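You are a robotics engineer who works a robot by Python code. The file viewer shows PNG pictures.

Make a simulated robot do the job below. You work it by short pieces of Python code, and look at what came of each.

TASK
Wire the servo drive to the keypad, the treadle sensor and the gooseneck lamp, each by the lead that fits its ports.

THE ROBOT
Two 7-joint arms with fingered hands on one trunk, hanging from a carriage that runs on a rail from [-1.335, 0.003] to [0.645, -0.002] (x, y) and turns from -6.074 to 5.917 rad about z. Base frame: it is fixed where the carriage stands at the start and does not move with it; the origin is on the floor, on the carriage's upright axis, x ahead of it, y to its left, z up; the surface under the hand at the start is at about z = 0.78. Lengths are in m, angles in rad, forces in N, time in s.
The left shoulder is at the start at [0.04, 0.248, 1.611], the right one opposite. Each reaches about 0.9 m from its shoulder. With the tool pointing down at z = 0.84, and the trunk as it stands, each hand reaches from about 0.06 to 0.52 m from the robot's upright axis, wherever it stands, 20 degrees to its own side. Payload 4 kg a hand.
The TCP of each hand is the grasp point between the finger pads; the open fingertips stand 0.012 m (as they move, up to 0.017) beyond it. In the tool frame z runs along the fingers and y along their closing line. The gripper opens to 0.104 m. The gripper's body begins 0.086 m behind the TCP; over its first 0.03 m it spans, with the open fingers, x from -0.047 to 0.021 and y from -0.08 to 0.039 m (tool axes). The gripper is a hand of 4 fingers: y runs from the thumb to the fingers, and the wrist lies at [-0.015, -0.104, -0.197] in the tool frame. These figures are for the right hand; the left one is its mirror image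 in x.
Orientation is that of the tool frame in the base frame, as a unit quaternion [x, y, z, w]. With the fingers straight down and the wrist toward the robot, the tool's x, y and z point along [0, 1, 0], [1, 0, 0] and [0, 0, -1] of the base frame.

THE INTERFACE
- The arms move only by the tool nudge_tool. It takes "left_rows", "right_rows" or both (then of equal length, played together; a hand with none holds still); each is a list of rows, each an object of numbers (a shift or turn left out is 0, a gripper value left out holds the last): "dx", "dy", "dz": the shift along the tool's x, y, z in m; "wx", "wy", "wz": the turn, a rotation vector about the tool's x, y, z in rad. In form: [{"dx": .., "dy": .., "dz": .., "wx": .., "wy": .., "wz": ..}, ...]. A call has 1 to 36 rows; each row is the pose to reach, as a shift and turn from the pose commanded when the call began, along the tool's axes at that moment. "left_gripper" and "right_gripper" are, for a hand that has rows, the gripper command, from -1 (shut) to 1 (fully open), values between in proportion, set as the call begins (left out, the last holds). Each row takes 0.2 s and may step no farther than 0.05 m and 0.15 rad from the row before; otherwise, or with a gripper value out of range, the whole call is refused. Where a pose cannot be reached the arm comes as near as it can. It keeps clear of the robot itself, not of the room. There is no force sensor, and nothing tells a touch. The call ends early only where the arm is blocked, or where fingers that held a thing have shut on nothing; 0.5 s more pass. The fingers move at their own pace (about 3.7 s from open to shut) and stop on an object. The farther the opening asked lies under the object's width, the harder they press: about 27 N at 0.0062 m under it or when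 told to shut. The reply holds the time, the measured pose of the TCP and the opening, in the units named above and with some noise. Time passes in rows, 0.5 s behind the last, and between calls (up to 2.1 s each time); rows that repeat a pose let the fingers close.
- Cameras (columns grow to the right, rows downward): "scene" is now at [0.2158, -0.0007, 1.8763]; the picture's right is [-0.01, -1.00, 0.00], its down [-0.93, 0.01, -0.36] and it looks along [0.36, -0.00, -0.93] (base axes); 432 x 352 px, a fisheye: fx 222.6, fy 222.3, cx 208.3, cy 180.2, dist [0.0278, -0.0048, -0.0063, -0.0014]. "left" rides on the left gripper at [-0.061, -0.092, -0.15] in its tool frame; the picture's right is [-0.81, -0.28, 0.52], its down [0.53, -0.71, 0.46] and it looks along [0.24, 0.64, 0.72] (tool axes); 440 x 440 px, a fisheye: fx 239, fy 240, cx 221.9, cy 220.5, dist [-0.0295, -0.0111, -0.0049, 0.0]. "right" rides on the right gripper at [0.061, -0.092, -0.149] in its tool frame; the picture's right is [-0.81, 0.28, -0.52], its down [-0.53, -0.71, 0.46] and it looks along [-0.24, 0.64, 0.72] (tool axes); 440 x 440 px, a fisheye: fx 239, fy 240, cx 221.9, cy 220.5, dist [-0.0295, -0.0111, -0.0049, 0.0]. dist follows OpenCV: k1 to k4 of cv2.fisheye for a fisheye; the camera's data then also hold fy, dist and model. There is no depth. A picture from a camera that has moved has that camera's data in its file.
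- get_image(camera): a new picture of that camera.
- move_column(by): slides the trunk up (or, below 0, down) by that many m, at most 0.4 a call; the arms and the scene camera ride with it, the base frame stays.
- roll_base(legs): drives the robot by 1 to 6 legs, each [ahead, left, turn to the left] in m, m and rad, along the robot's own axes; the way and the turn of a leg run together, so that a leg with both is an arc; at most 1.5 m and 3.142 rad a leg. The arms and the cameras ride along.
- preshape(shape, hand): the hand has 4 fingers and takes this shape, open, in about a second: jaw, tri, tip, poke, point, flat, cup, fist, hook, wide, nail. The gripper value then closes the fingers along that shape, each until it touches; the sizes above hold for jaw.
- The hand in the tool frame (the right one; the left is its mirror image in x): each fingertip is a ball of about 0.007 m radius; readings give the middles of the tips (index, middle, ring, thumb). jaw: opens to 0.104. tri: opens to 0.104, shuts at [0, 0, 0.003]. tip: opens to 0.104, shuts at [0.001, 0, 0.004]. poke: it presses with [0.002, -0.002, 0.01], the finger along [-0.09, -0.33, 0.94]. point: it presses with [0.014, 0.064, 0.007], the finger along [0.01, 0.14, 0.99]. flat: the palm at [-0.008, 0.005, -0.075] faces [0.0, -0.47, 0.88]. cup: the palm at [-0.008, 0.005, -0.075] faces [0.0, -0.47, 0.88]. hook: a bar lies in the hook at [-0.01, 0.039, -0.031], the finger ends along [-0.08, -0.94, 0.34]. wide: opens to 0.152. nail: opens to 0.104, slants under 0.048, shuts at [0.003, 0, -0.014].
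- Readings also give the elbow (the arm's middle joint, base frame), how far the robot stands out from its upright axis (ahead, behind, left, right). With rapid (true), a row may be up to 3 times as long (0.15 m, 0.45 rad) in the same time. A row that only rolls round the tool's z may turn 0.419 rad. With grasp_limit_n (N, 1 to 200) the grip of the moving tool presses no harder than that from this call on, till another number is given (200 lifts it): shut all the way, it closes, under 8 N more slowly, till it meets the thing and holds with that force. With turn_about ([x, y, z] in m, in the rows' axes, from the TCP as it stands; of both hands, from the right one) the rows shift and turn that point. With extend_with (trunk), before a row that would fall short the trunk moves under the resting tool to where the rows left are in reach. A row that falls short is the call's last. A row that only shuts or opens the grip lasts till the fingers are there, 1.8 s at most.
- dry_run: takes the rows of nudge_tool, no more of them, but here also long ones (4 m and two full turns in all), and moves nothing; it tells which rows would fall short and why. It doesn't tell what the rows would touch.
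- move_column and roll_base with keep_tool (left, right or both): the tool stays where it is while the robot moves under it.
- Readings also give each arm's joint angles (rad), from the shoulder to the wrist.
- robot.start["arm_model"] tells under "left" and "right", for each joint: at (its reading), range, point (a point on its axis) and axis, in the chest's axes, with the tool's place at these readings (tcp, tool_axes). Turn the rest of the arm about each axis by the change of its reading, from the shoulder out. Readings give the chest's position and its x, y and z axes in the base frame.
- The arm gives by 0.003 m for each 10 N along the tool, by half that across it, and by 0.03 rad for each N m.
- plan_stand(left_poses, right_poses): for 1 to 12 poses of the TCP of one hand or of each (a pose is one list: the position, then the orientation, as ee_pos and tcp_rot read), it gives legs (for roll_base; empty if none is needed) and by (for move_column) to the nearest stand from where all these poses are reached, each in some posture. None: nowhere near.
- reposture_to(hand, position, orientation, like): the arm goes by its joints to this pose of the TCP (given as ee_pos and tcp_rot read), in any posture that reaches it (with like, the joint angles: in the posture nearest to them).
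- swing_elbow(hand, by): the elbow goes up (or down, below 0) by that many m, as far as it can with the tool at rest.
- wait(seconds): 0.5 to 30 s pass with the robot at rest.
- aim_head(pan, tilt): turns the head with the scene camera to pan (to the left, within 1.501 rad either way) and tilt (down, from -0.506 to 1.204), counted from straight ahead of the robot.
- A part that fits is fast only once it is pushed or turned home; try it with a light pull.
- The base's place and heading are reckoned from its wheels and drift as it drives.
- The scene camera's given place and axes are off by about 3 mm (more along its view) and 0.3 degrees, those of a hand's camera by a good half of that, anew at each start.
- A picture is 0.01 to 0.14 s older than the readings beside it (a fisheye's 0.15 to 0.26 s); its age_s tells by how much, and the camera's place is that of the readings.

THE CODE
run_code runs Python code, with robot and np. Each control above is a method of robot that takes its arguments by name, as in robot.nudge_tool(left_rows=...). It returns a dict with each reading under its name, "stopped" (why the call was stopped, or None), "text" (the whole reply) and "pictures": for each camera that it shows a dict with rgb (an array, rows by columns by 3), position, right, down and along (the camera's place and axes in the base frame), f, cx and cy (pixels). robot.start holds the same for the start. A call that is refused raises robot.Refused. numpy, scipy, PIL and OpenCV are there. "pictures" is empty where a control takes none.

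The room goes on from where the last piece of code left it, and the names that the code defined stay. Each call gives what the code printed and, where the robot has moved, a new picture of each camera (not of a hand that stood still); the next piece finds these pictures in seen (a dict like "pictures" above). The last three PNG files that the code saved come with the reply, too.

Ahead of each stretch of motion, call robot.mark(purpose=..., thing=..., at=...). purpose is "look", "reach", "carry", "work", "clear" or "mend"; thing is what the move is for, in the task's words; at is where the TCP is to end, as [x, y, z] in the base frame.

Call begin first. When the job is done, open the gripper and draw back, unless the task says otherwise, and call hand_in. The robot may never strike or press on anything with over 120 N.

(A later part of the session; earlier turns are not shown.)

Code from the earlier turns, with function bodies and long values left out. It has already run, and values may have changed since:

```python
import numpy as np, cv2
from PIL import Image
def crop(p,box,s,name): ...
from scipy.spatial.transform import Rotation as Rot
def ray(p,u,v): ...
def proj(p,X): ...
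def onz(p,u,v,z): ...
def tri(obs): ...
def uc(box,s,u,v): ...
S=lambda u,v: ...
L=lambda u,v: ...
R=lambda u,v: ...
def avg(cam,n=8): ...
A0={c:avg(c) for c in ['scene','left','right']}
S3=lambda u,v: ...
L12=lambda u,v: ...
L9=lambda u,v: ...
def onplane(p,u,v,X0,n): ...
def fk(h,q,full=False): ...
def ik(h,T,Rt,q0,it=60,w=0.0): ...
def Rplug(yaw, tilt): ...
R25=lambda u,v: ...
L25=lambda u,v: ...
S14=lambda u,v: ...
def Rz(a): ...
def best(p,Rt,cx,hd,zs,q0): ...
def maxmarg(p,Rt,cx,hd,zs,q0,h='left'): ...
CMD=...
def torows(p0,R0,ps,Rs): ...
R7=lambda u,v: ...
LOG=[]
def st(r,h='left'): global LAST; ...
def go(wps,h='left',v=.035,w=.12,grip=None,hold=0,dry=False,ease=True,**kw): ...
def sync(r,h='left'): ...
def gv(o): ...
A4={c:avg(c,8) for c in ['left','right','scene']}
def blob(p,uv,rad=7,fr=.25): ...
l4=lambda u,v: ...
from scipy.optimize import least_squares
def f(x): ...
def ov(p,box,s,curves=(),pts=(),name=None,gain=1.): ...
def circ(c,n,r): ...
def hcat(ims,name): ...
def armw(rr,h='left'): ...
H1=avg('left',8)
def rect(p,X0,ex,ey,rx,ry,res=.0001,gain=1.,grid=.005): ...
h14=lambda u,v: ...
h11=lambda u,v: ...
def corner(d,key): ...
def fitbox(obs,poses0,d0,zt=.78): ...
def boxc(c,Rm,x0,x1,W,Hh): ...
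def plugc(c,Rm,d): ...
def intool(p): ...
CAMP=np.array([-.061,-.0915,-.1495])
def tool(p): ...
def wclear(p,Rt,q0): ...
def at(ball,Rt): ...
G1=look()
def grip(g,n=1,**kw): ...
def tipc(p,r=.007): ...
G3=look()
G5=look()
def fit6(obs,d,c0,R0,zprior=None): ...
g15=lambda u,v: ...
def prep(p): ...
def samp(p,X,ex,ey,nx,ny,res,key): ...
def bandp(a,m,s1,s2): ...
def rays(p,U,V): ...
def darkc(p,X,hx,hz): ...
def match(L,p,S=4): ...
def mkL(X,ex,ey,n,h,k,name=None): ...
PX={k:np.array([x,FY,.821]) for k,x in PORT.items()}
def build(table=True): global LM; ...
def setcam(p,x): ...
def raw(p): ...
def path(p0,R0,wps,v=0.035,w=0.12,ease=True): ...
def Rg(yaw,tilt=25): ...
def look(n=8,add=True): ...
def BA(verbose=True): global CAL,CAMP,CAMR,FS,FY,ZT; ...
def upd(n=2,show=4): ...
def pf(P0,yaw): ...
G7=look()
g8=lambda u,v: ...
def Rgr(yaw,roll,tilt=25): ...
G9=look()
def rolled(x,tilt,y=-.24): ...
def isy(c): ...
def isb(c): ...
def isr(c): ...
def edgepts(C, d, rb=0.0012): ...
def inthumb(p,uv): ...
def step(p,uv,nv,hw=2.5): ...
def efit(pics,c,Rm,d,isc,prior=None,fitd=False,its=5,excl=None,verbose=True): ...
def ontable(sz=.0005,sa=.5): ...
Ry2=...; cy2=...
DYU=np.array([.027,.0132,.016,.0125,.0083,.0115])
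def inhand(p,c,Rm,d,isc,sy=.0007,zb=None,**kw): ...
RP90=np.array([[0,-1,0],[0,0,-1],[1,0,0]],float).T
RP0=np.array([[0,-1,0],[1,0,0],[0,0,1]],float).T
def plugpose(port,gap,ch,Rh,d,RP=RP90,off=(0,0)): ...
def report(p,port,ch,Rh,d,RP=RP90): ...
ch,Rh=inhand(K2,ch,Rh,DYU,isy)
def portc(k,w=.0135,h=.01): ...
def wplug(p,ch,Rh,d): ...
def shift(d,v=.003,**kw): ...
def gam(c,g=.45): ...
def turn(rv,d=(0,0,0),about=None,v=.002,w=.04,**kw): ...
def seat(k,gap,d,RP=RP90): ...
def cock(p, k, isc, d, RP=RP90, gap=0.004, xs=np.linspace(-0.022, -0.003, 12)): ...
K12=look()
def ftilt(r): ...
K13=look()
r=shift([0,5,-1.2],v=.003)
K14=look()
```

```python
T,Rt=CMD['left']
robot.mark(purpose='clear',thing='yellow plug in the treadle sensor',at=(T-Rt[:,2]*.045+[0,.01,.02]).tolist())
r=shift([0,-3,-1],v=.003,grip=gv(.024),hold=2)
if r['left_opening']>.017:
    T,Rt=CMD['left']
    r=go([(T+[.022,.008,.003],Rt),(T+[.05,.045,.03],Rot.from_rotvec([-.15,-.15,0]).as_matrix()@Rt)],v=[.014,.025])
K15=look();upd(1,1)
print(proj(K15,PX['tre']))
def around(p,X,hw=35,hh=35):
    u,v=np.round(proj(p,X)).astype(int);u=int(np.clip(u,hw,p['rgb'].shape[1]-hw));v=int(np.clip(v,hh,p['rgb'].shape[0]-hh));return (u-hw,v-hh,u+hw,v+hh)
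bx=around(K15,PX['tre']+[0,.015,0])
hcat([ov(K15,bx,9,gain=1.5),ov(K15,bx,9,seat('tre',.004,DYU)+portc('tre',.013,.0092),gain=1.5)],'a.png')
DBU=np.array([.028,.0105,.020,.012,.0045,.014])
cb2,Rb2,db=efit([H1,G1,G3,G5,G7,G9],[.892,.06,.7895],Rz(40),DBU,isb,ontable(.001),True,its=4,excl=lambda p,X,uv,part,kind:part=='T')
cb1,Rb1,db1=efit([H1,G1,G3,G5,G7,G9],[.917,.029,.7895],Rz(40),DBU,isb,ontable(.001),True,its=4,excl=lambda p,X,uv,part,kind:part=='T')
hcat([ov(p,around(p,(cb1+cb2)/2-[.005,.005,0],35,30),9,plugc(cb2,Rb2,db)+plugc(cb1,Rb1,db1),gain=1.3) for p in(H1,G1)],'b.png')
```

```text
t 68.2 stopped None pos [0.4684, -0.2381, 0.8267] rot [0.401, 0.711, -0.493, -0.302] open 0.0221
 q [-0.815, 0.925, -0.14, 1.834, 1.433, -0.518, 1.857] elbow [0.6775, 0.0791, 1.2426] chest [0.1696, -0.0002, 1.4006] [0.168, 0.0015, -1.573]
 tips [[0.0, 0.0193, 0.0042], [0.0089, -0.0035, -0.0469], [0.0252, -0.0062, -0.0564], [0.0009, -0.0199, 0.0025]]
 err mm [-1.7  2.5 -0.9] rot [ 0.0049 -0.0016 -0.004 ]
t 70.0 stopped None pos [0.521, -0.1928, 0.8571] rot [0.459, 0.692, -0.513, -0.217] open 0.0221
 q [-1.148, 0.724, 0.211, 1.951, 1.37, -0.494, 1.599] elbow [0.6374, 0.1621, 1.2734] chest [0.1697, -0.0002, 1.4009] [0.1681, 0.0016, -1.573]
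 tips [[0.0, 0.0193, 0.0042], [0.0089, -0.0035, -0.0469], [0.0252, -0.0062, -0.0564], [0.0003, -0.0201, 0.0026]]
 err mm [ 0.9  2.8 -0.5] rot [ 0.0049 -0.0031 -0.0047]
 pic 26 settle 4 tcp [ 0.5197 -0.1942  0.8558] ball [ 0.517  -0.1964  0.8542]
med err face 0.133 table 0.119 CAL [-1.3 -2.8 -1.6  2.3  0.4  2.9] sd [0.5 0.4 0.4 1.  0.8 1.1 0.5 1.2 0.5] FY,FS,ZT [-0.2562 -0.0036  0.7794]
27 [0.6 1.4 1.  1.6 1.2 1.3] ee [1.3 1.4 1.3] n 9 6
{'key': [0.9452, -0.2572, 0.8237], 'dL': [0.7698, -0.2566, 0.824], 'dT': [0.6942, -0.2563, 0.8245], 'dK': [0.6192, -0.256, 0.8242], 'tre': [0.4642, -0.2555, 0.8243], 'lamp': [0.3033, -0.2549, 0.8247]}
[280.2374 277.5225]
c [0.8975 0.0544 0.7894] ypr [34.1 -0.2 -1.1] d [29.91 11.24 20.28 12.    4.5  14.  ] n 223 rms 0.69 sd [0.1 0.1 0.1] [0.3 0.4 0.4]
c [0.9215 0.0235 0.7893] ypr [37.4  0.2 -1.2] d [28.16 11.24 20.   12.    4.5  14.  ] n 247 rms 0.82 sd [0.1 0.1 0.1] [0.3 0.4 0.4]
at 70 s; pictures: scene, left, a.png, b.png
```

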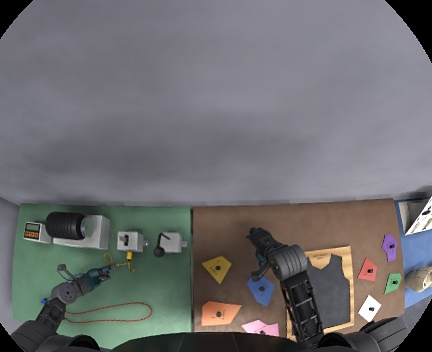

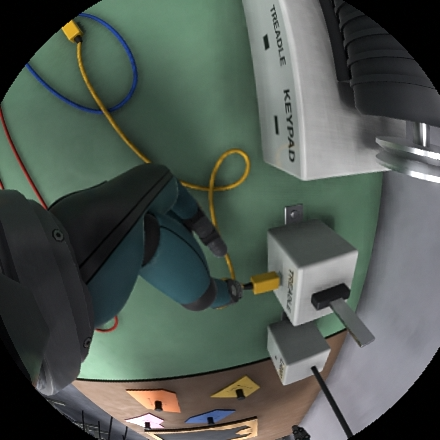

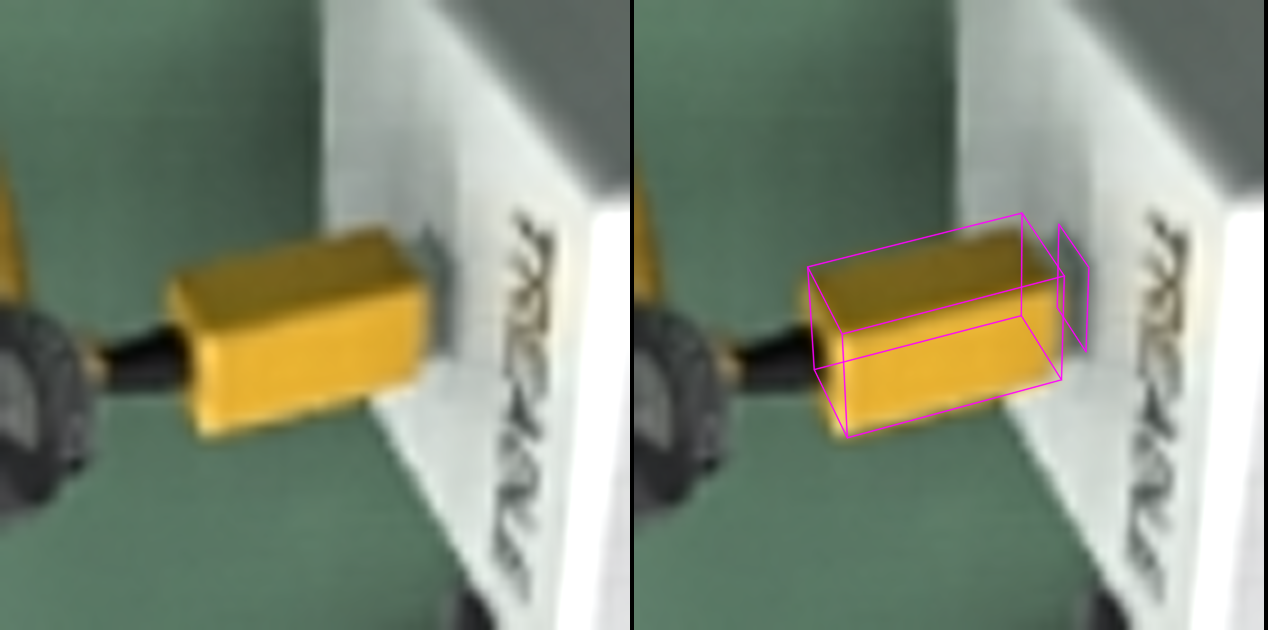

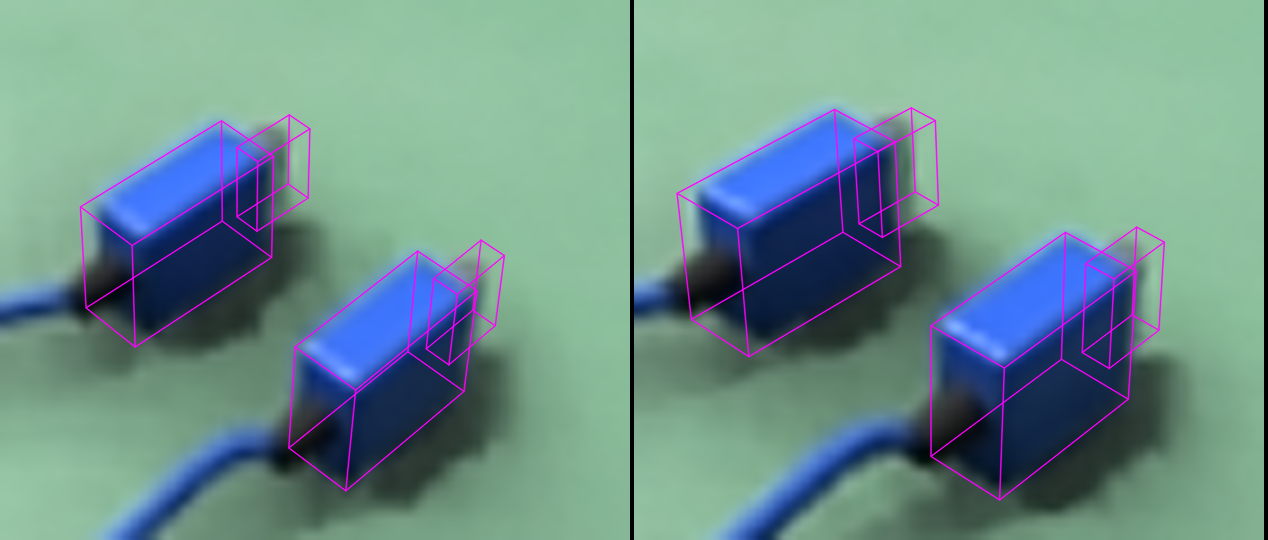

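```python
CMD['left']=(K15['T'],K15['R'])
gb=cb2+Rb2@[-.014,0,0]
Rt=Rgr(36,4,27)
w=[at([.62,-.15,.885],Rgr(-80,-45,27)),at([.76,-.08,.885],Rgr(-30,-10,27)),at([gb[0]-.004,gb[1]-.003,.828],Rt)]
go(w+[at([gb[0],gb[1],.791],Rt),at([gb[0],gb[1],.84],Rt),at([.72,0,.87],Rgr(-20,0,27)),at([.62,-.12,.86],Rgr(-80,-40,27)),at([.62,-.19,.84],Rgr(-90,-85,27)),at([.62,-.25,.824],Rgr(-90,-85,27))],dry=True,v=.06,w=.25)
go([at([.695,-.19,.84],Rgr(-90,-85,27)),at([.695,-.255,.824],Rgr(-90,-85,27))],dry=True)
robot.mark(purpose='reach',thing='keypad lead (blue), first plug',at=at([gb[0],gb[1],.791],Rt)[0].tolist())
r=go(w,v=.035,w=.135,grip=gv(.022))
if r:
    B1=look();upd(2,1)
    bx=around(B1,gb,50,45)
    hcat([ov(B1,bx,6.3,gain=1.3),ov(B1,bx,6.3,plugc(cb2,Rb2,db)+plugc(cb1,Rb1,db1),gain=1.3)],'a.png')
```

```text
28 rows every row is in reach
left fingertips at the last pose, as now bent (base frame): [[0.621, -0.247, 0.807], [0.659, -0.218, 0.837], [0.659, -0.2, 0.842], [0.617, -0.25, 0.845]]
9 rows every row is in reach
left fingertips at the last pose, as now bent (base frame): [[0.696, -0.252, 0.807], [0.734, -0.223, 0.837], [0.734, -0.205, 0.842], [0.692, -0.255, 0.845]]
t 74.8 stopped None pos [0.881, 0.0422, 0.8333] rot [-0.33, 0.912, 0.128, 0.206] open 0.0206
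 q [-0.115, 0.377, 1.171, 0.995, -0.476, -1.78, 2.772] elbow [0.5655, -0.0188, 1.1087] chest [0.1697, -0.0002, 1.4005] [0.168, 0.0015, -1.573]
 tips [[-0.0007, 0.0178, 0.0036], [0.0089, -0.0035, -0.0469], [0.0252, -0.0062, -0.0564], [0.0001, -0.0198, 0.003]]
 err mm [0.2 0.4 2.1] rot [-0.0007 -0.0036  0.0017]
 pic 27 settle 4 tcp [0.8803 0.043  0.8334] ball [0.8815 0.0447 0.8302]
med err face 0.12 table 0.114 CAL [-1.2 -3.  -1.4  1.4  0.3  2.9] sd [0.5 0.4 0.4 1.  0.8 1.1 0.4 1.2 0.5] FY,FS,ZT [-0.2562 -0.0038  0.7796]
28 [ 0.4  0.1 -0.9  0.3  0.4  1.9] ee [ 0.7 -0.8 -0.1] n 0 9
{'key': [0.9451, -0.2573, 0.8239], 'dL': [0.7698, -0.2567, 0.8242], 'dT': [0.6944, -0.2564, 0.8245], 'dK': [0.6191, -0.2561, 0.8241], 'tre': [0.4641, -0.2555, 0.8243], 'lamp': [0.3033, -0.2549, 0.8246]}
at 75 s; pictures: scene, left, a.png
```

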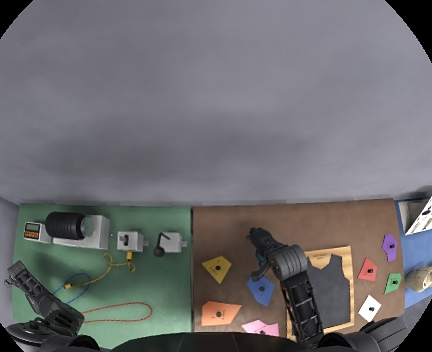

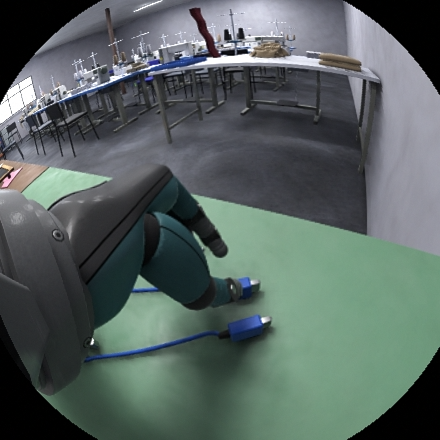

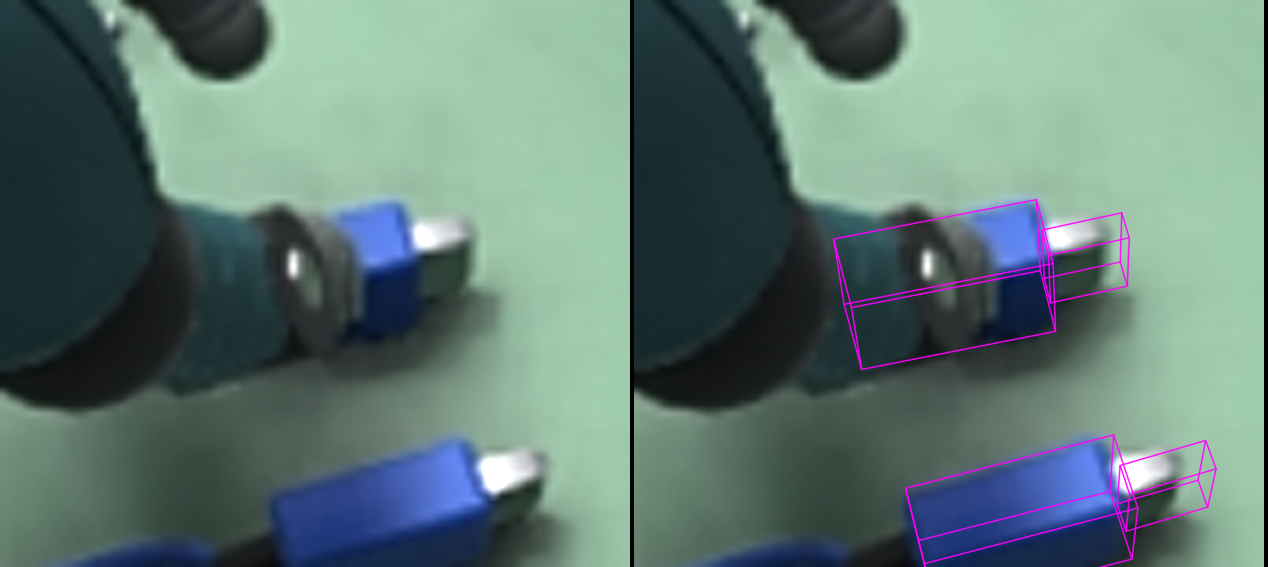

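```python
DBU=np.array([.0265,.011,.020,.0085,.0045,.014])
cb1,Rb1,db1=efit([B1],cb1-Rb1[:,0]*.0015,Rz(37),DBU,isb,ontable(.0005),True,its=4)
cb1,Rb1,db1=efit([B1,H1,G1],cb1,Rb1,db1,isb,ontable(.001),True,its=3,excl=lambda p,X,uv,part,kind:part=='T' and p is not B1)
cb2,Rb2,_=efit([B1],cb2,Rz(36),db1,isb,ontable(.0005),False,its=4)
cb2,Rb2,_=efit([B1,H1,G1],cb2,Rb2,db1,isb,ontable(.001),False,its=4,excl=lambda p,X,uv,part,kind:part=='T' and p is not B1)
bx=(212,268,282,348)
hcat([ov(B1,bx,9,gain=1.3),ov(B1,bx,9,plugc(cb2,Rb2,db1)+plugc(cb1,Rb1,db1),gain=1.3)],'a.png')
```

```text
c [0.9201 0.0229 0.7902] ypr [39.7  0.1 -0.2] d [27.34 11.11 21.22  8.1   4.9  13.16] n 69 rms 0.81 sd [0.1 0.2 0.6] [0.4 0.4 0.4]
c [0.9204 0.0226 0.7906] ypr [39.   0.4 -0.4] d [27.28 11.38 20.59  7.69  4.86 14.5 ] n 154 rms 0.82 sd [0.1 0.1 0.2] [0.4 0.3 0.3]
c [0.8977 0.0546 0.7899] ypr [33.7 -0.3 -0.3] d [27.28 11.38 20.59  7.69  4.86 14.5 ] n 37 rms 1.13 sd [0.1 0.3 0.5] [0.5 0.4 1. ]
c [0.8976 0.0547 0.7896] ypr [34.1 -0.4 -0.4] d [27.28 11.38 20.59  7.69  4.86 14.5 ] n 125 rms 0.78 sd [0.1 0.1 0.2] [0.4 0.4 0.4]
at 75 s; pictures: a.png
```

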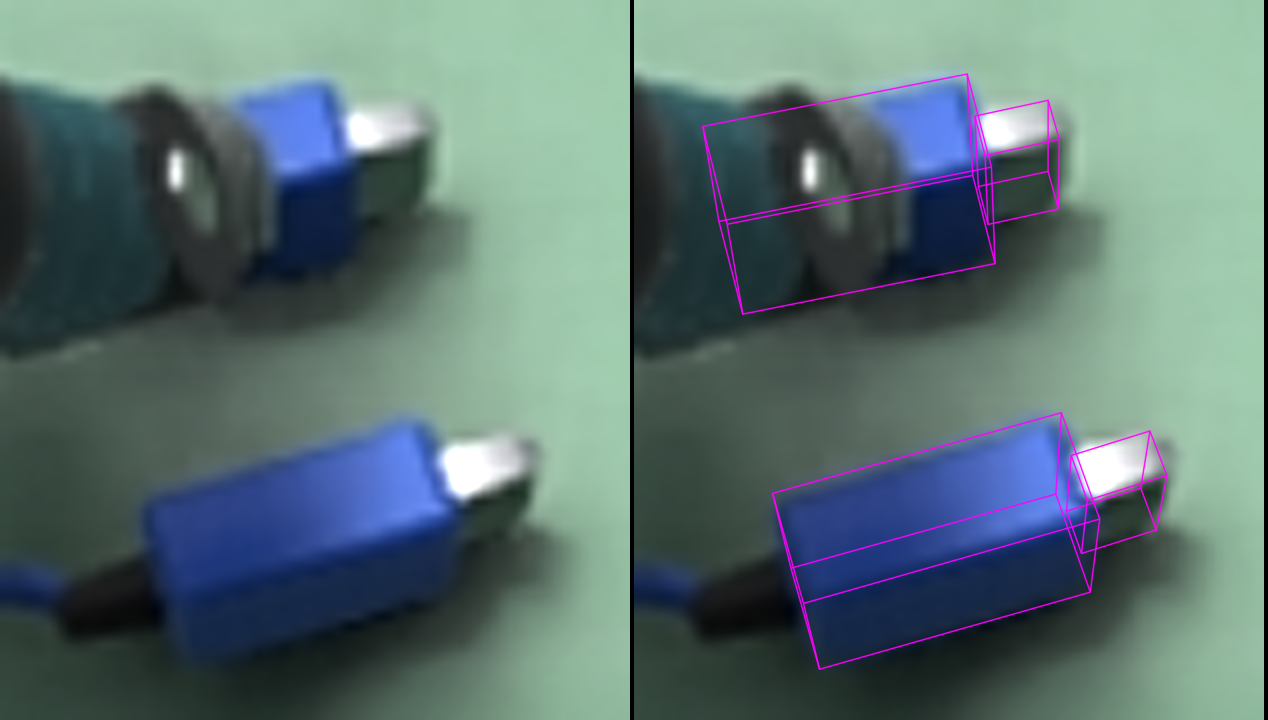

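```python
DBU=np.array([.0273,.0112,.0203,.0077,.0046,.014])
CMD['left']=(B1['T'],B1['R'])
gb=cb2+Rb2@[-.0145,.001,0];gb[2]=.7912
r=go([at(gb,Rgr(34.5,3,27))],v=.012)
B2=look();upd(1,1)
c_,R_,_=efit([B2],cb2,Rb2,DBU,isb,ontable(.0005),its=4)
bl=[R_.T@(B2['T']+B2['R']@t-c_)*1e3 for t in B2['tips'][[0,3]]];print(bl)
m=(bl[0]+bl[1])/2
ims=[ov(B2,(195,230,275,310),8,plugc(c_,R_,DBU)+tipc(B2),gain=1.3)]
if abs(m[1])<2.5 and -1<m[2]<3.2 and -17<m[0]<-12:
    r=grip(-1,grasp_limit_n=7.5)
    B3=look(add=False)
    ch=B2['R'].T@(c_-B2['T']);Rh=B2['R'].T@R_
    ch,Rh=inhand(B3,ch,Rh,DBU,isb)
    ims.append(ov(intool(B3),(195,230,275,310),8,plugc(ch,Rh,DBU),gain=1.3))
hcat(ims,'a.png')
```

```text
t 76.1 stopped None pos [0.8821, 0.0458, 0.7964] rot [-0.319, 0.917, 0.118, 0.207] open 0.0205
 q [-0.086, 0.415, 1.161, 0.817, -0.475, -1.639, 2.819] elbow [0.5737, -0.0324, 1.1155] chest [0.1696, -0.0002, 1.4006] [0.168, 0.0015, -1.573]
 tips [[-0.0007, 0.0178, 0.0036], [0.0089, -0.0035, -0.0469], [0.0252, -0.0062, -0.0564], [0.0001, -0.0198, 0.003]]
 err mm [-1.7  0.1  2. ] rot [-0.0008  0.0029  0.0001]
 pic 28 settle 2 tcp [0.8837 0.0458 0.7941] ball [0.8848 0.0475 0.7909]
med err face 0.129 table 0.116 CAL [-1.2 -2.9 -1.5  1.2  0.5  3.2] sd [0.5 0.4 0.4 1.  0.8 1.  0.4 1.1 0.5] FY,FS,ZT [-0.2561 -0.0039  0.7795]
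29 [-0.3 -0.   1.2  0.7  1.4  0.7] ee [-1.6 -0.   2.3] n 0 12
{'key': [0.9451, -0.2573, 0.8238], 'dL': [0.7698, -0.2566, 0.8241], 'dT': [0.6943, -0.2563, 0.8246], 'dK': [0.6191, -0.256, 0.8242], 'tre': [0.4642, -0.2554, 0.8243], 'lamp': [0.3034, -0.2548, 0.8248]}
c [0.8967 0.0548 0.7897] ypr [34.3  0.1  0.4] d [27.3 11.2 20.3  7.7  4.6 14. ] n 50 rms 1.0 sd [0.2 0.3 0.5] [0.4 0.4 0.5]
[array([-15.4806,  18.2302,   4.1197]), array([-13.0227, -19.2028,   1.3826])]
t 77.5 stopped None pos [0.882, 0.0457, 0.7961] rot [-0.319, 0.917, 0.117, 0.206] open 0.0059
 q [-0.086, 0.417, 1.161, 0.815, -0.475, -1.637, 2.819] elbow [0.5737, -0.0324, 1.1155] chest [0.1696, -0.0002, 1.4005] [0.168, 0.0015, -1.573]
 tips [[-0.0012, 0.009, 0.0046], [0.0086, -0.0044, -0.0513], [0.0252, -0.0067, -0.0599], [-0.0003, -0.0136, 0.0025]]
 pic 29 settle 1 tcp [0.8836 0.046  0.7939] ball [0.8848 0.0477 0.7907]
c [-0.0134 -0.0045  0.0108] ypr [-169.5  -19.6  174.1] d [27.3 11.2 20.3  7.7  4.6 14. ] n 44 rms 1.08 sd [0.3 0.6 1. ] [1.  0.6 0.5]
  balls in plug frame [-15.7  10.9   2.1] [-13.4 -11.7   2.9]
at 78 s; pictures: scene, left, a.png
```

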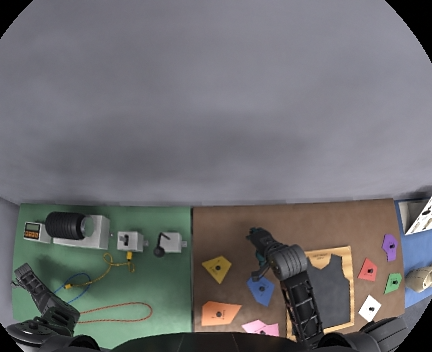

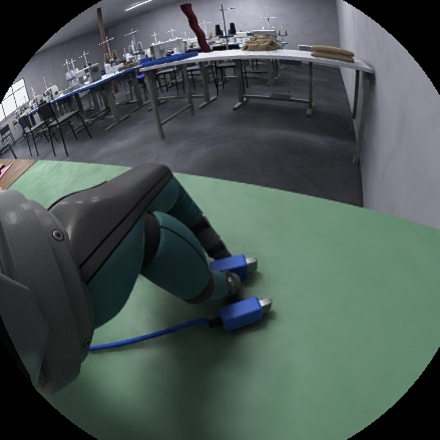

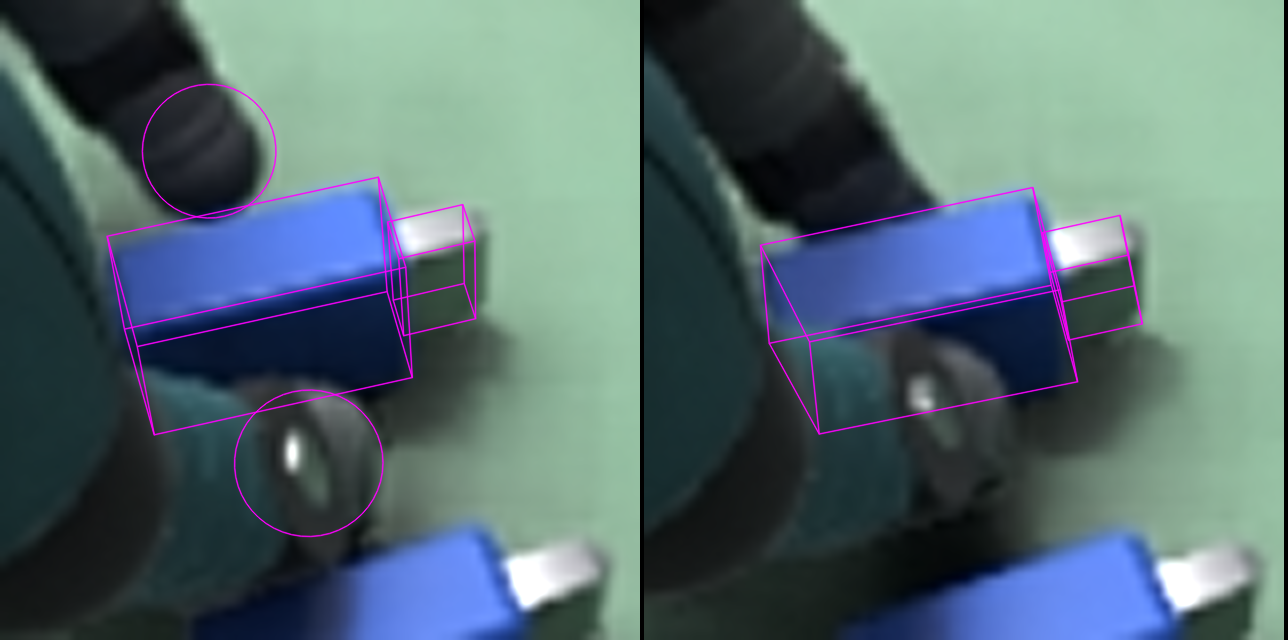

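```python
hcat([ov(p,(228,246,264,286),17,gain=1.4) for p in(B2,B3)],'a.png')
print('cam in plug frame',Rh.T@(CAMP-ch),'before',R_.T@(B2['position']-c_))
cw=B2['T']+B2['R']@ch;Rw=B2['R']@Rh;print(Rot.from_matrix(Rw).as_euler('ZYX',degrees=True),[ (cw+Rw@corner(DBU,('B',a,b,-1)))[2].round(4) for a in 'rf' for b in(1,-1)])
tg=plugpose('dK',-.008,ch,Rh,DBU)
KP={'pip':[0,.042,-.035],'kn_i':[-.012,.041,-.075],'kn_r':[.035,.041,-.075],'cam':CAMP,'wrist':[.015,-.104,-.197],'thenar':[-.024,-.02,-.06]}
for nm,X in KP.items():print(nm,tg[0]+tg[1]@X)
ims=[]
for pic,cam in[(A0['scene'],A0['left']),(A4['scene'],A4['right']),(A4['scene'],A4['left'])]:
    X=cam['position'];ims.append(ov(pic,around(pic,X,17,17),12,[circ(X,X-pic['position'],.015),[X,X+.03*cam['along']]],gain=1.4))
hcat(ims,'b.png')
```

```text
cam in plug frame [ 0.0062 -0.097   0.1649] before [-0.0199 -0.1074  0.1605]
[29.0439 -6.1845  3.6783] [np.float64(0.7788), np.float64(0.7781), np.float64(0.7817), np.float64(0.781)]
pip [ 0.6593 -0.2205  0.7848]
kn_i [ 0.7009 -0.2184  0.7879]
kn_r [ 0.6846 -0.1749  0.7948]
cam [ 0.7841 -0.2625  0.9211]
wrist [ 0.8    -0.1772  0.9463]
thenar [ 0.6886 -0.245   0.8447]
at 78 s; pictures: a.png, b.png
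```

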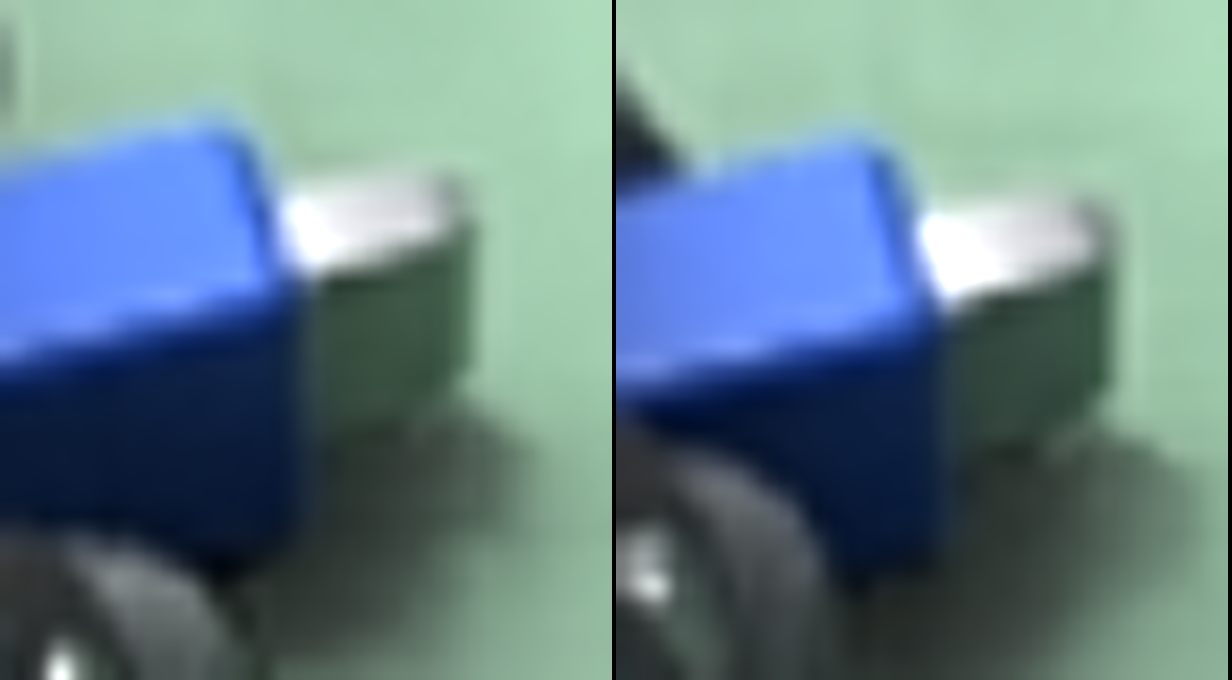

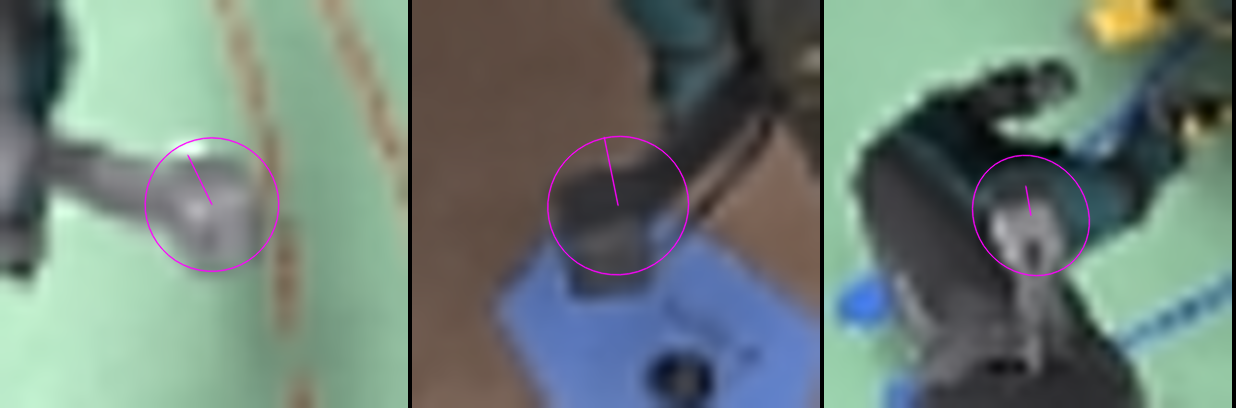

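```python
NOSE={'y':(.0138,.005,.0105),'b':(.0089,.0028,.004)}
KIND='b'
def edgepts(C,d,rb=.0017):
    out=[];ln,wn,ls=NOSE[KIND]
    for part,cen,half,r_ in(('B',np.array([-d[0]/2,0,0]),np.array(d[:3])/2,rb),('T',np.array([ls/2,0,0]),np.array([ls,d[4],d[5]])/2,.0001),('N',np.array([ln/2,0,0]),np.array([ln,wn,d[5]])/2,.0001)):
        for a in range(3):
            if (part=='T' and a!=0) or (part=='N' and a!=2):continue
            b,c_=[i for i in range(3) if i!=a]
            for sb in(1,-1):
                for sc_ in(1,-1):
                    if part=='N' and sb<0:continue
                    e=half[a]-r_-(.0016 if part!='T' else .0012)
                    for t in np.linspace(-e,e,max(2,int(2*e/(.002 if a==0 else .0016))+1)):
                        X=cen.copy();X[a]+=t;X[b]+=sb*(half[b]-r_);X[c_]+=sc_*(half[c_]-r_)
                        v=C-X;vb=v[b]*sb>0;vc=v[c_]*sc_>0
                        nn=np.zeros(3);nn[b]=sb;nn[c_]=sc_;nn/=2**.5
                        m=np.zeros(3);m[b]=-v[c_];m[c_]=v[b];m/=np.linalg.norm(m);m*=1 if m@nn>0 else -1
                        kind='sil' if vb!=vc else('cre' if vb else None)
                        if kind=='cre' and (a!=0 or min(v[b]*sb,v[c_]*sc_)<.25*np.linalg.norm(v)):kind=None
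                        out.append((X+r_*(m if vb!=vc else nn),m,'B' if part=='B' else 'T',kind))
    return out
def dbg(p,c,Rm,d,isc,box=(208,243,268,293),s=10,gain=1.4):
    im=ov(p,box,s,gain=gain)
    for X,m,part,kind in edgepts(Rm.T@(p['position']-c),d):
        if not kind:continue
        uv=proj(p,c+Rm@X);nv=proj(p,c+Rm@(X+m*1e-4))-uv;nv/=np.linalg.norm(nv)
        if inthumb(p,uv+2*nv) or inthumb(p,uv-2*nv):continue
        s_,ci,co,con=step(p,uv,nv,2.2);f=lambda u:tuple(int(round(a)) for a in (u-box[:2]+.5)*s-.5)
        ok=con>=14 and ((isc(ci) and (isc(co)==(kind=='cre'))) if part=='B' else not(isc(ci) or isc(co)))
        cv2.circle(im,f(uv),2,(255,0,255),-1)
        if ok:cv2.circle(im,f(uv+s_*nv),2,(255,255,0),-1)
    return im
def inhand(p,c,Rm,d,isc,sy=.0005,Rp=None,sR=3,**kw):
    q=intool(p);ti,tt=p['tips'][0],p['tips'][3];u=(ti-tt)/np.linalg.norm(ti-tt);mid=(ti+tt)/2+u*.0004
    def pr(c_,R_,d_):
        m=R_.T@(mid-c_);o=[m[1]/sy,*(np.cross(R_[:,1],u)/np.radians(6))]
        if Rp is not None:o+=list(Rot.from_matrix(R_@Rp.T).as_rotvec()/np.radians(sR))
        return np.array(o)
    c,Rm,_=efit([q],c,Rm,d,isc,pr,**kw);print('  balls in plug frame',(Rm.T@(ti-c)*1e3).round(1),(Rm.T@(tt-c)*1e3).round(1),'cam',(Rm.T@(CAMP-c)*1e3).round(1));return c,Rm
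c_,R_,dd=efit([B2],c_,R_,DBU,isb,ontable(.0003,.3),True,its=4)
DBU=np.r_[dd[:3],.0089,.0046,.014]
c_,R_,_=efit([B2],c_,R_,DBU,isb,ontable(.0003,.3),its=2)
print('free fit of known pose:');cf,Rf,_=efit([B2],c_,R_,DBU,isb,None,its=4)
ch0=B2['R'].T@(c_-B2['T']);Rh0=B2['R'].T@R_;print(Rot.from_matrix(Rh0).as_euler('ZYX',degrees=True),ch0)
ch,Rh=inhand(B3,ch0+Rh0@[.0015,-.001,0],Rh0,DBU,isb,Rp=Rh0)
hcat([dbg(B2,c_,R_,DBU,isb),dbg(intool(B3),ch,Rh,DBU,isb)],'a.png')
tg=plugpose('dK',-.008,ch,Rh,DBU)
for nm,X in KP.items():print(nm,tg[0]+tg[1]@X)
```

```text
c [0.8969 0.0549 0.7897] ypr [34.2  0.1  0.2] d [27.3  11.4  20.42  7.7   4.74 13.92] n 45 rms 0.73 sd [0.1 0.3 0.4] [0.3 0.3 0.6]
c [0.8969 0.0548 0.7898] ypr [34.1  0.2  0.1] d [27.3  11.4  20.42  8.9   4.6  14.  ] n 45 rms 0.73 sd [0.1 0.2 0.3] [0.3 0.3 0.5]
free fit of known pose:
c [0.898  0.0518 0.7943] ypr [35.7  1.8  1.5] d [27.3  11.4  20.42  8.9   4.6  14.  ] n 46 rms 0.62 sd [0.4 1.  1.5] [0.9 0.7 0.7]
[-173.9496  -26.6584  172.5867] [-0.0119 -0.0021  0.0121]
c [-0.0127 -0.0038  0.0121] ypr [-173.4  -26.7  174.1] d [27.3  11.4  20.42  8.9   4.6  14.  ] n 41 rms 0.72 sd [0.2 0.4 0.7] [1.  0.6 0.6]
  balls in plug frame [-14.9  11.2   2.1] [-14.3 -11.5   2.4] cam [ -20.  -101.6  162.9]
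pip [ 0.6575 -0.218   0.7839]
kn_i [ 0.6985 -0.2108  0.7877]
kn_r [ 0.6771 -0.1691  0.7909]
cam [ 0.782  -0.2352  0.9258]
wrist [ 0.7873 -0.1469  0.9448]
thenar [ 0.6875 -0.2344  0.8461]
at 78 s; pictures: a.png
```

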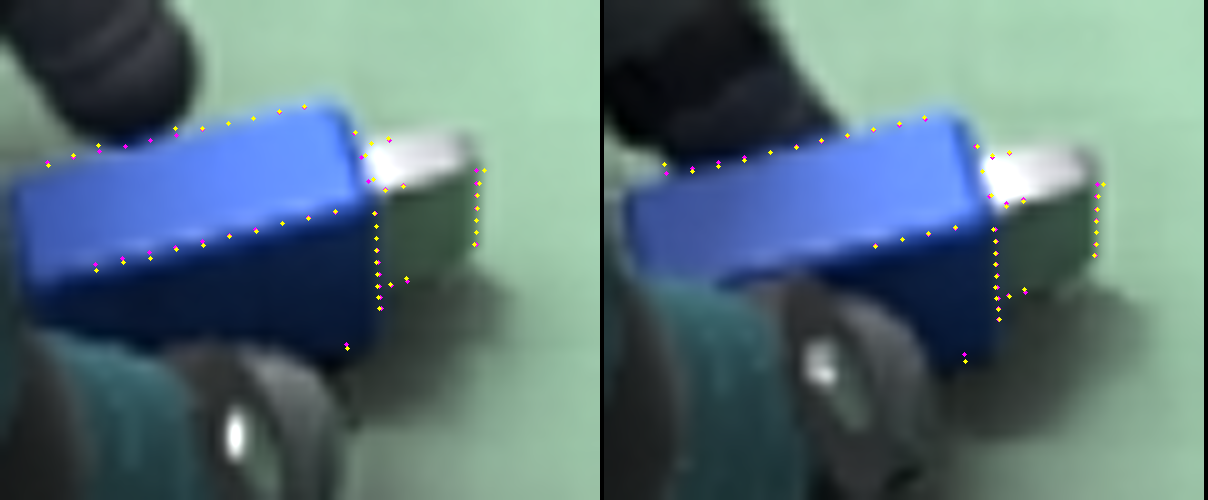

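```python
chg,Rhg=ch.copy(),Rh.copy()
CMD['left']=(B2['T'],B2['R'])
tg=plugpose('dK',.045,ch,Rh,DBU,off=(0,.016))
robot.mark(purpose='carry',thing='keypad lead (blue), first plug, to the drive KEYPAD port',at=plugpose('dK',0,ch,Rh,DBU)[0].tolist())
w=[(B2['T']+[-.004,-.004,.04],B2['R']),at([.77,.0,.88],Rgr(-10,0,27)),at([.635,-.07,.87],Rgr(-65,-15,27)),at([.612,-.15,.86],Rgr(-88,-50,27)),tg]
r=go(w,v=[.015,.03,.03,.03,.02],w=.12,grip=-1,grasp_limit_n=12)
if r:
    M1=look();upd(2,1)
    ch,Rh=inhand(M1,ch,Rh,DBU,isb,Rp=Rhg);report(M1,'dK',ch,Rh,DBU)
    hcat([ov(M1,(208,243,268,293),10,gain=1.5),dbg(intool(M1),ch,Rh,DBU,isb)],'a.png')
    sc=avg('scene',8)
    hcat([rect(p,[.65,-.1,.782],[1,0,0],[0,1,0],(-.22,.3),(-.18,.22),res=.0008,grid=.05,gain=1.3) for p in(M1,sc)],'b.png')
```

```text
t 84.2 stopped None pos [0.624, -0.1851, 0.836] rot [0.366, 0.643, -0.561, -0.372] open 0.0058
 q [-0.642, 0.452, 0.559, 1.286, 1.581, -1.429, 1.059] elbow [0.576, 0.1062, 1.1576] chest [0.1696, -0.0002, 1.4008] [0.168, 0.0015, -1.573]
 tips [[-0.0013, 0.0096, 0.0053], [0.0097, -0.0015, -0.0581], [0.0249, -0.0048, -0.0653], [-0.001, -0.0131, 0.0028]]
 err mm [-0.3 -0.1 -2.4] rot [ 0.0002 -0.0027 -0.0004]
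 pic 30 settle 4 tcp [ 0.6237 -0.1859  0.8356] ball [ 0.6205 -0.1878  0.8349]
med err face 0.137 table 0.118 CAL [-1.1 -2.9 -1.5  1.2  0.6  3.1] sd [0.5 0.4 0.3 0.9 0.8 1.  0.4 1.1 0.4] FY,FS,ZT [-0.256  -0.0037  0.7797]
30 [-0.1  1.2 -0.2 -0.3  0.6 -0.4] ee [0.3 0.8 0.4] n 10 3
{'key': [0.9451, -0.2571, 0.8239], 'dL': [0.7695, -0.2564, 0.8246], 'dT': [0.6941, -0.2562, 0.8247], 'dK': [0.6191, -0.2559, 0.8243], 'tre': [0.4641, -0.2553, 0.8243], 'lamp': [0.3033, -0.2547, 0.8247]}
c [-0.0141 -0.003   0.0096] ypr [-174.5  -24.3  173.6] d [27.3  11.4  20.42  8.9   4.6  14.  ] n 40 rms 0.82 sd [0.2 0.4 0.7] [1.  0.7 0.7]
  balls in plug frame [-14.4  11.4  -0.6] [-13.7 -11.4  -0.1] cam [ -14.6 -104.7  158.9]
  tip-port mm [ 2.65 45.25 12.16] ang(x,y,z) deg [0.8 0.7 2.3]
at 84 s; pictures: scene, left, a.png, b.png
```

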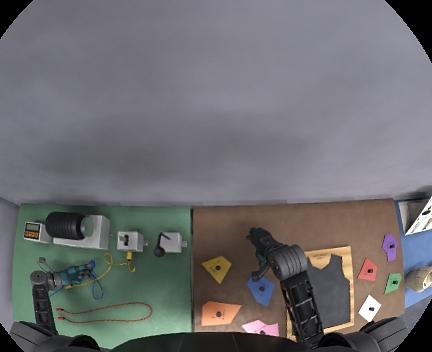

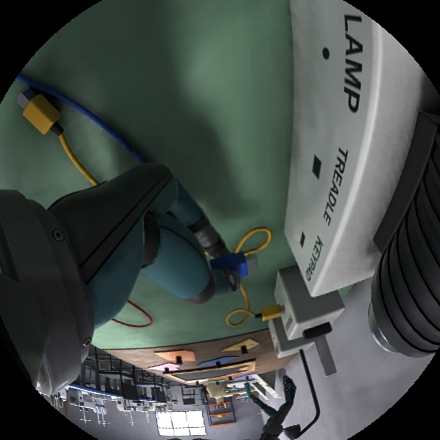

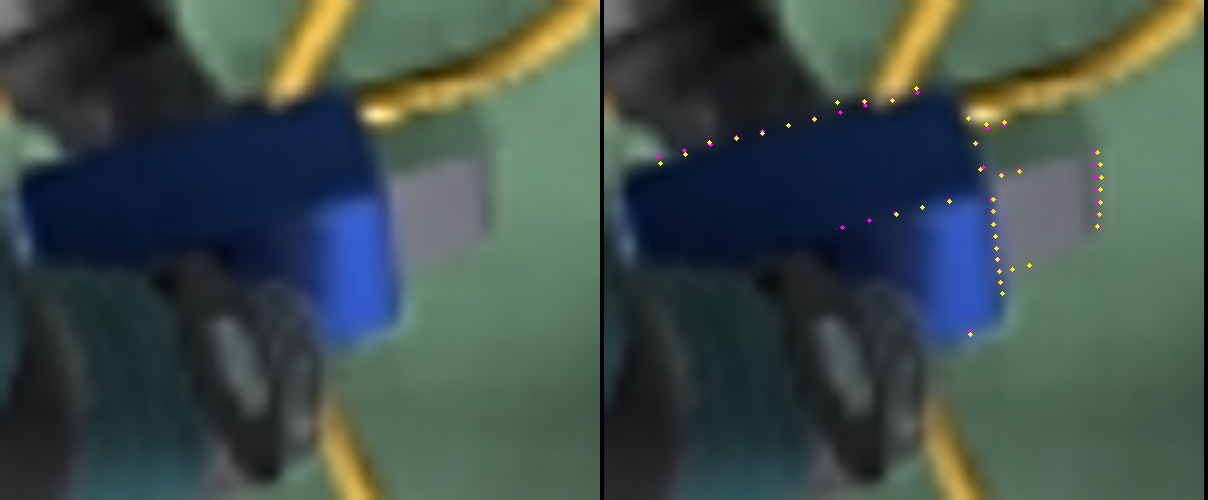

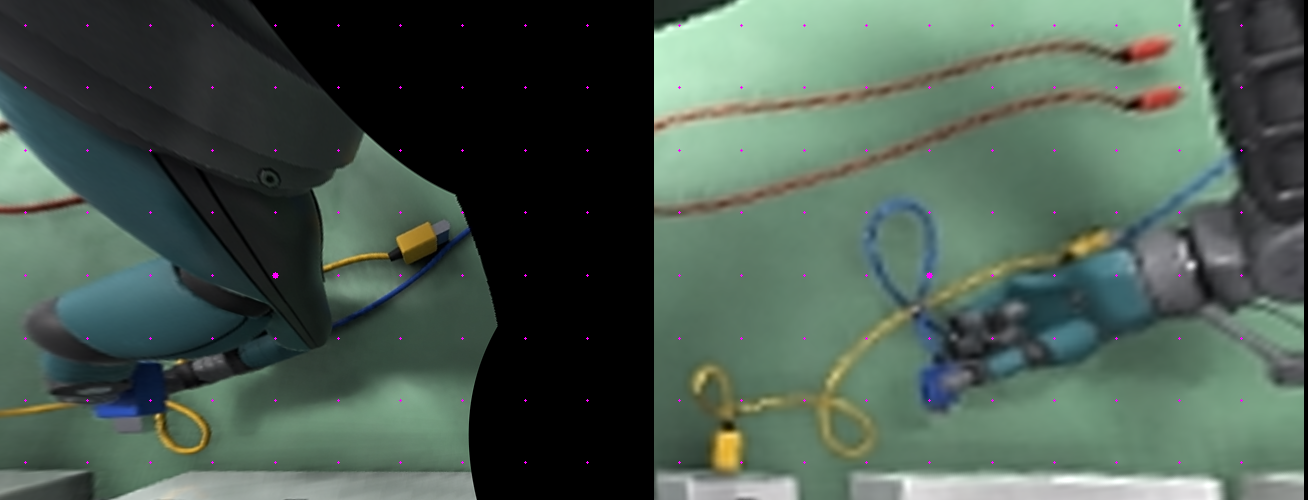

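```python
def inhand(p,c,Rm,d,isc,sy=.0006,Rp=None,sR=3,zb=None,**kw):
    q=intool(p);ti,tt=p['tips'][0],p['tips'][3];u=(ti-tt)/np.linalg.norm(ti-tt);mid=(ti+tt)/2+u*.0004
    def pr(c_,R_,d_):
        m=R_.T@(mid-c_);o=[m[1]/sy,*(np.cross(R_[:,1],u)/np.radians(6))]
        if Rp is not None:o+=list(Rot.from_matrix(R_@Rp.T).as_rotvec()/np.radians(sR))
        if zb is not None:o.append((m[2]-zb)/.0006)
        return np.array(o)
    c,Rm,_=efit([q],c,Rm,d,isc,pr,**kw);print('  balls in plug frame',(Rm.T@(ti-c)*1e3).round(1),(Rm.T@(tt-c)*1e3).round(1),'cam',(Rm.T@(CAMP-c)*1e3).round(1));return c,Rm
ch,Rh=inhand(M1,ch,Rh,DBU,isb,Rp=Rhg,sR=2,zb=.0024)
RPd=lambda a:Rot.from_rotvec([np.radians(a),0,0]).as_matrix()@RP90
CMD['left']=(M1['T'],M1['R'])
tg=plugpose('dK',.009,ch,Rh,DBU,RP=RPd(2))
r=go([(tg[0]+[0,.012,.002],tg[1]),tg],v=[.015,.008],w=.07)
M2=look();upd(2,1);print(ftilt(r))
ch,Rh=inhand(M2,ch,Rh,DBU,isb,Rp=Rhg,sR=2,zb=.0024);report(M2,'dK',ch,Rh,DBU)
hcat([ov(M2,(215,235,285,300),9,gain=1.5),ov(M2,(215,235,285,300),9,wplug(M2,ch,Rh,DBU)+portc('dK',.0152,.0057),gain=1.5)],'a.png')
sc=avg('scene',10)
def scfix(p,rv):
    q=dict(p);Q=Rot.from_rotvec(rv).as_matrix()
    for k in('right','down','along'):q[k]=Q@p[k]
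    return q
def ycent(p,X,rad=7):
    u,v=np.round(proj(p,X)).astype(int);w=p['f32'][v-rad:v+rad+1,u-rad:u+rad+1];a=w[...,0]-w[...,2];a=np.clip(a-.45*a.max(),0,None);Y,Xg=np.mgrid[-rad:rad+1,-rad:rad+1]
    return np.array([u+(a*Xg).sum()/a.sum(),v+(a*Y).sum()/a.sum()])
Xy=PX['tre']+[0,.0177,0];uy=ycent(sc,Xy);print(uy-proj(sc,Xy),ycent(sc,cy2-Ry2[:,0]*.0135)-proj(sc,cy2-Ry2[:,0]*.0135))
SRV=least_squares(lambda x:np.r_[proj(scfix(sc,x),Xy)-uy,x*3],np.zeros(3)).x
s2=scfix(sc,SRV)
bx=(80,235,140,275)
Image.fromarray(np.concatenate([ov(s2,bx,14,gain=1.4),ov(s2,bx,14,wplug(M2,ch,Rh,DBU)+seat('tre',.0042,DYU)+boxc(PX['dT']+[0,0,-.0025],RP0,0,.13,.226,.085)+boxc(PX['tre']+[0,0,-.0025],RP0,0,.07,.078,.085),gain=1.4)])).save('b.png')
```

```text
c [-0.0135 -0.002   0.0113] ypr [-174.7  -24.5  173.3] d [27.3  11.4  20.42  8.9   4.6  14.  ] n 40 rms 0.87 sd [0.2 0.3 0.5] [0.9 0.6 0.7]
  balls in plug frame [-14.6  10.3   1.2] [-14.  -12.5   1.6] cam [ -15.4 -106.8  160. ]
t 85.7 stopped None pos [0.6222, -0.2202, 0.8236] rot [0.379, 0.646, -0.543, -0.381] open 0.0058
 q [-0.534, 0.497, 0.487, 1.225, 1.532, -1.422, 1.093] elbow [0.5867, 0.074, 1.1471] chest [0.1696, -0.0003, 1.4008] [0.168, 0.0015, -1.573]
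 tips [[-0.0013, 0.0096, 0.0053], [0.0097, -0.0015, -0.0581], [0.0249, -0.0048, -0.0653], [-0.001, -0.0131, 0.0028]]
 err mm [-1.6  0.7 -1.4] rot [0.0045 0.0013 0.0032]
 pic 31 settle 2 tcp [ 0.6232 -0.2217  0.8245] ball [ 0.6199 -0.2235  0.8237]
med err face 0.121 table 0.116 CAL [-1.  -2.8 -1.4  1.3  0.5  3.1] sd [0.5 0.4 0.3 0.9 0.8 0.9 0.4 1.  0.4] FY,FS,ZT [-0.2559 -0.0036  0.7794]
31 [-0.1  0.4  0.1 -0.8 -1.2 -1.1] ee [-1.   1.5 -0.9] n 7 2
{'key': [0.9448, -0.2569, 0.8239], 'dL': [0.7693, -0.2563, 0.8246], 'dT': [0.6939, -0.256, 0.8246], 'dK': [0.619, -0.2558, 0.8243], 'tre': [0.4642, -0.2552, 0.8242], 'lamp': [0.3036, -0.2546, 0.8245]}
0.0
c [-0.0136 -0.0022  0.0112] ypr [-173.2  -23.5  173.2] d [27.3  11.4  20.42  8.9   4.6  14.  ] n 38 rms 0.79 sd [0.2 0.3 0.5] [1.  0.6 0.6]
  balls in plug frame [-14.8  10.2   1.2] [-13.7 -12.6   1.7] cam [ -10.7 -105.6  160.7]
  tip-port mm [-0.34  8.45  0.05] ang(x,y,z) deg [ 0.7 -0.4  0.7]
[-2.0183 -0.442 ] [-1.8163 -0.0638]
at 86 s; pictures: scene, left, a.png, b.png
```

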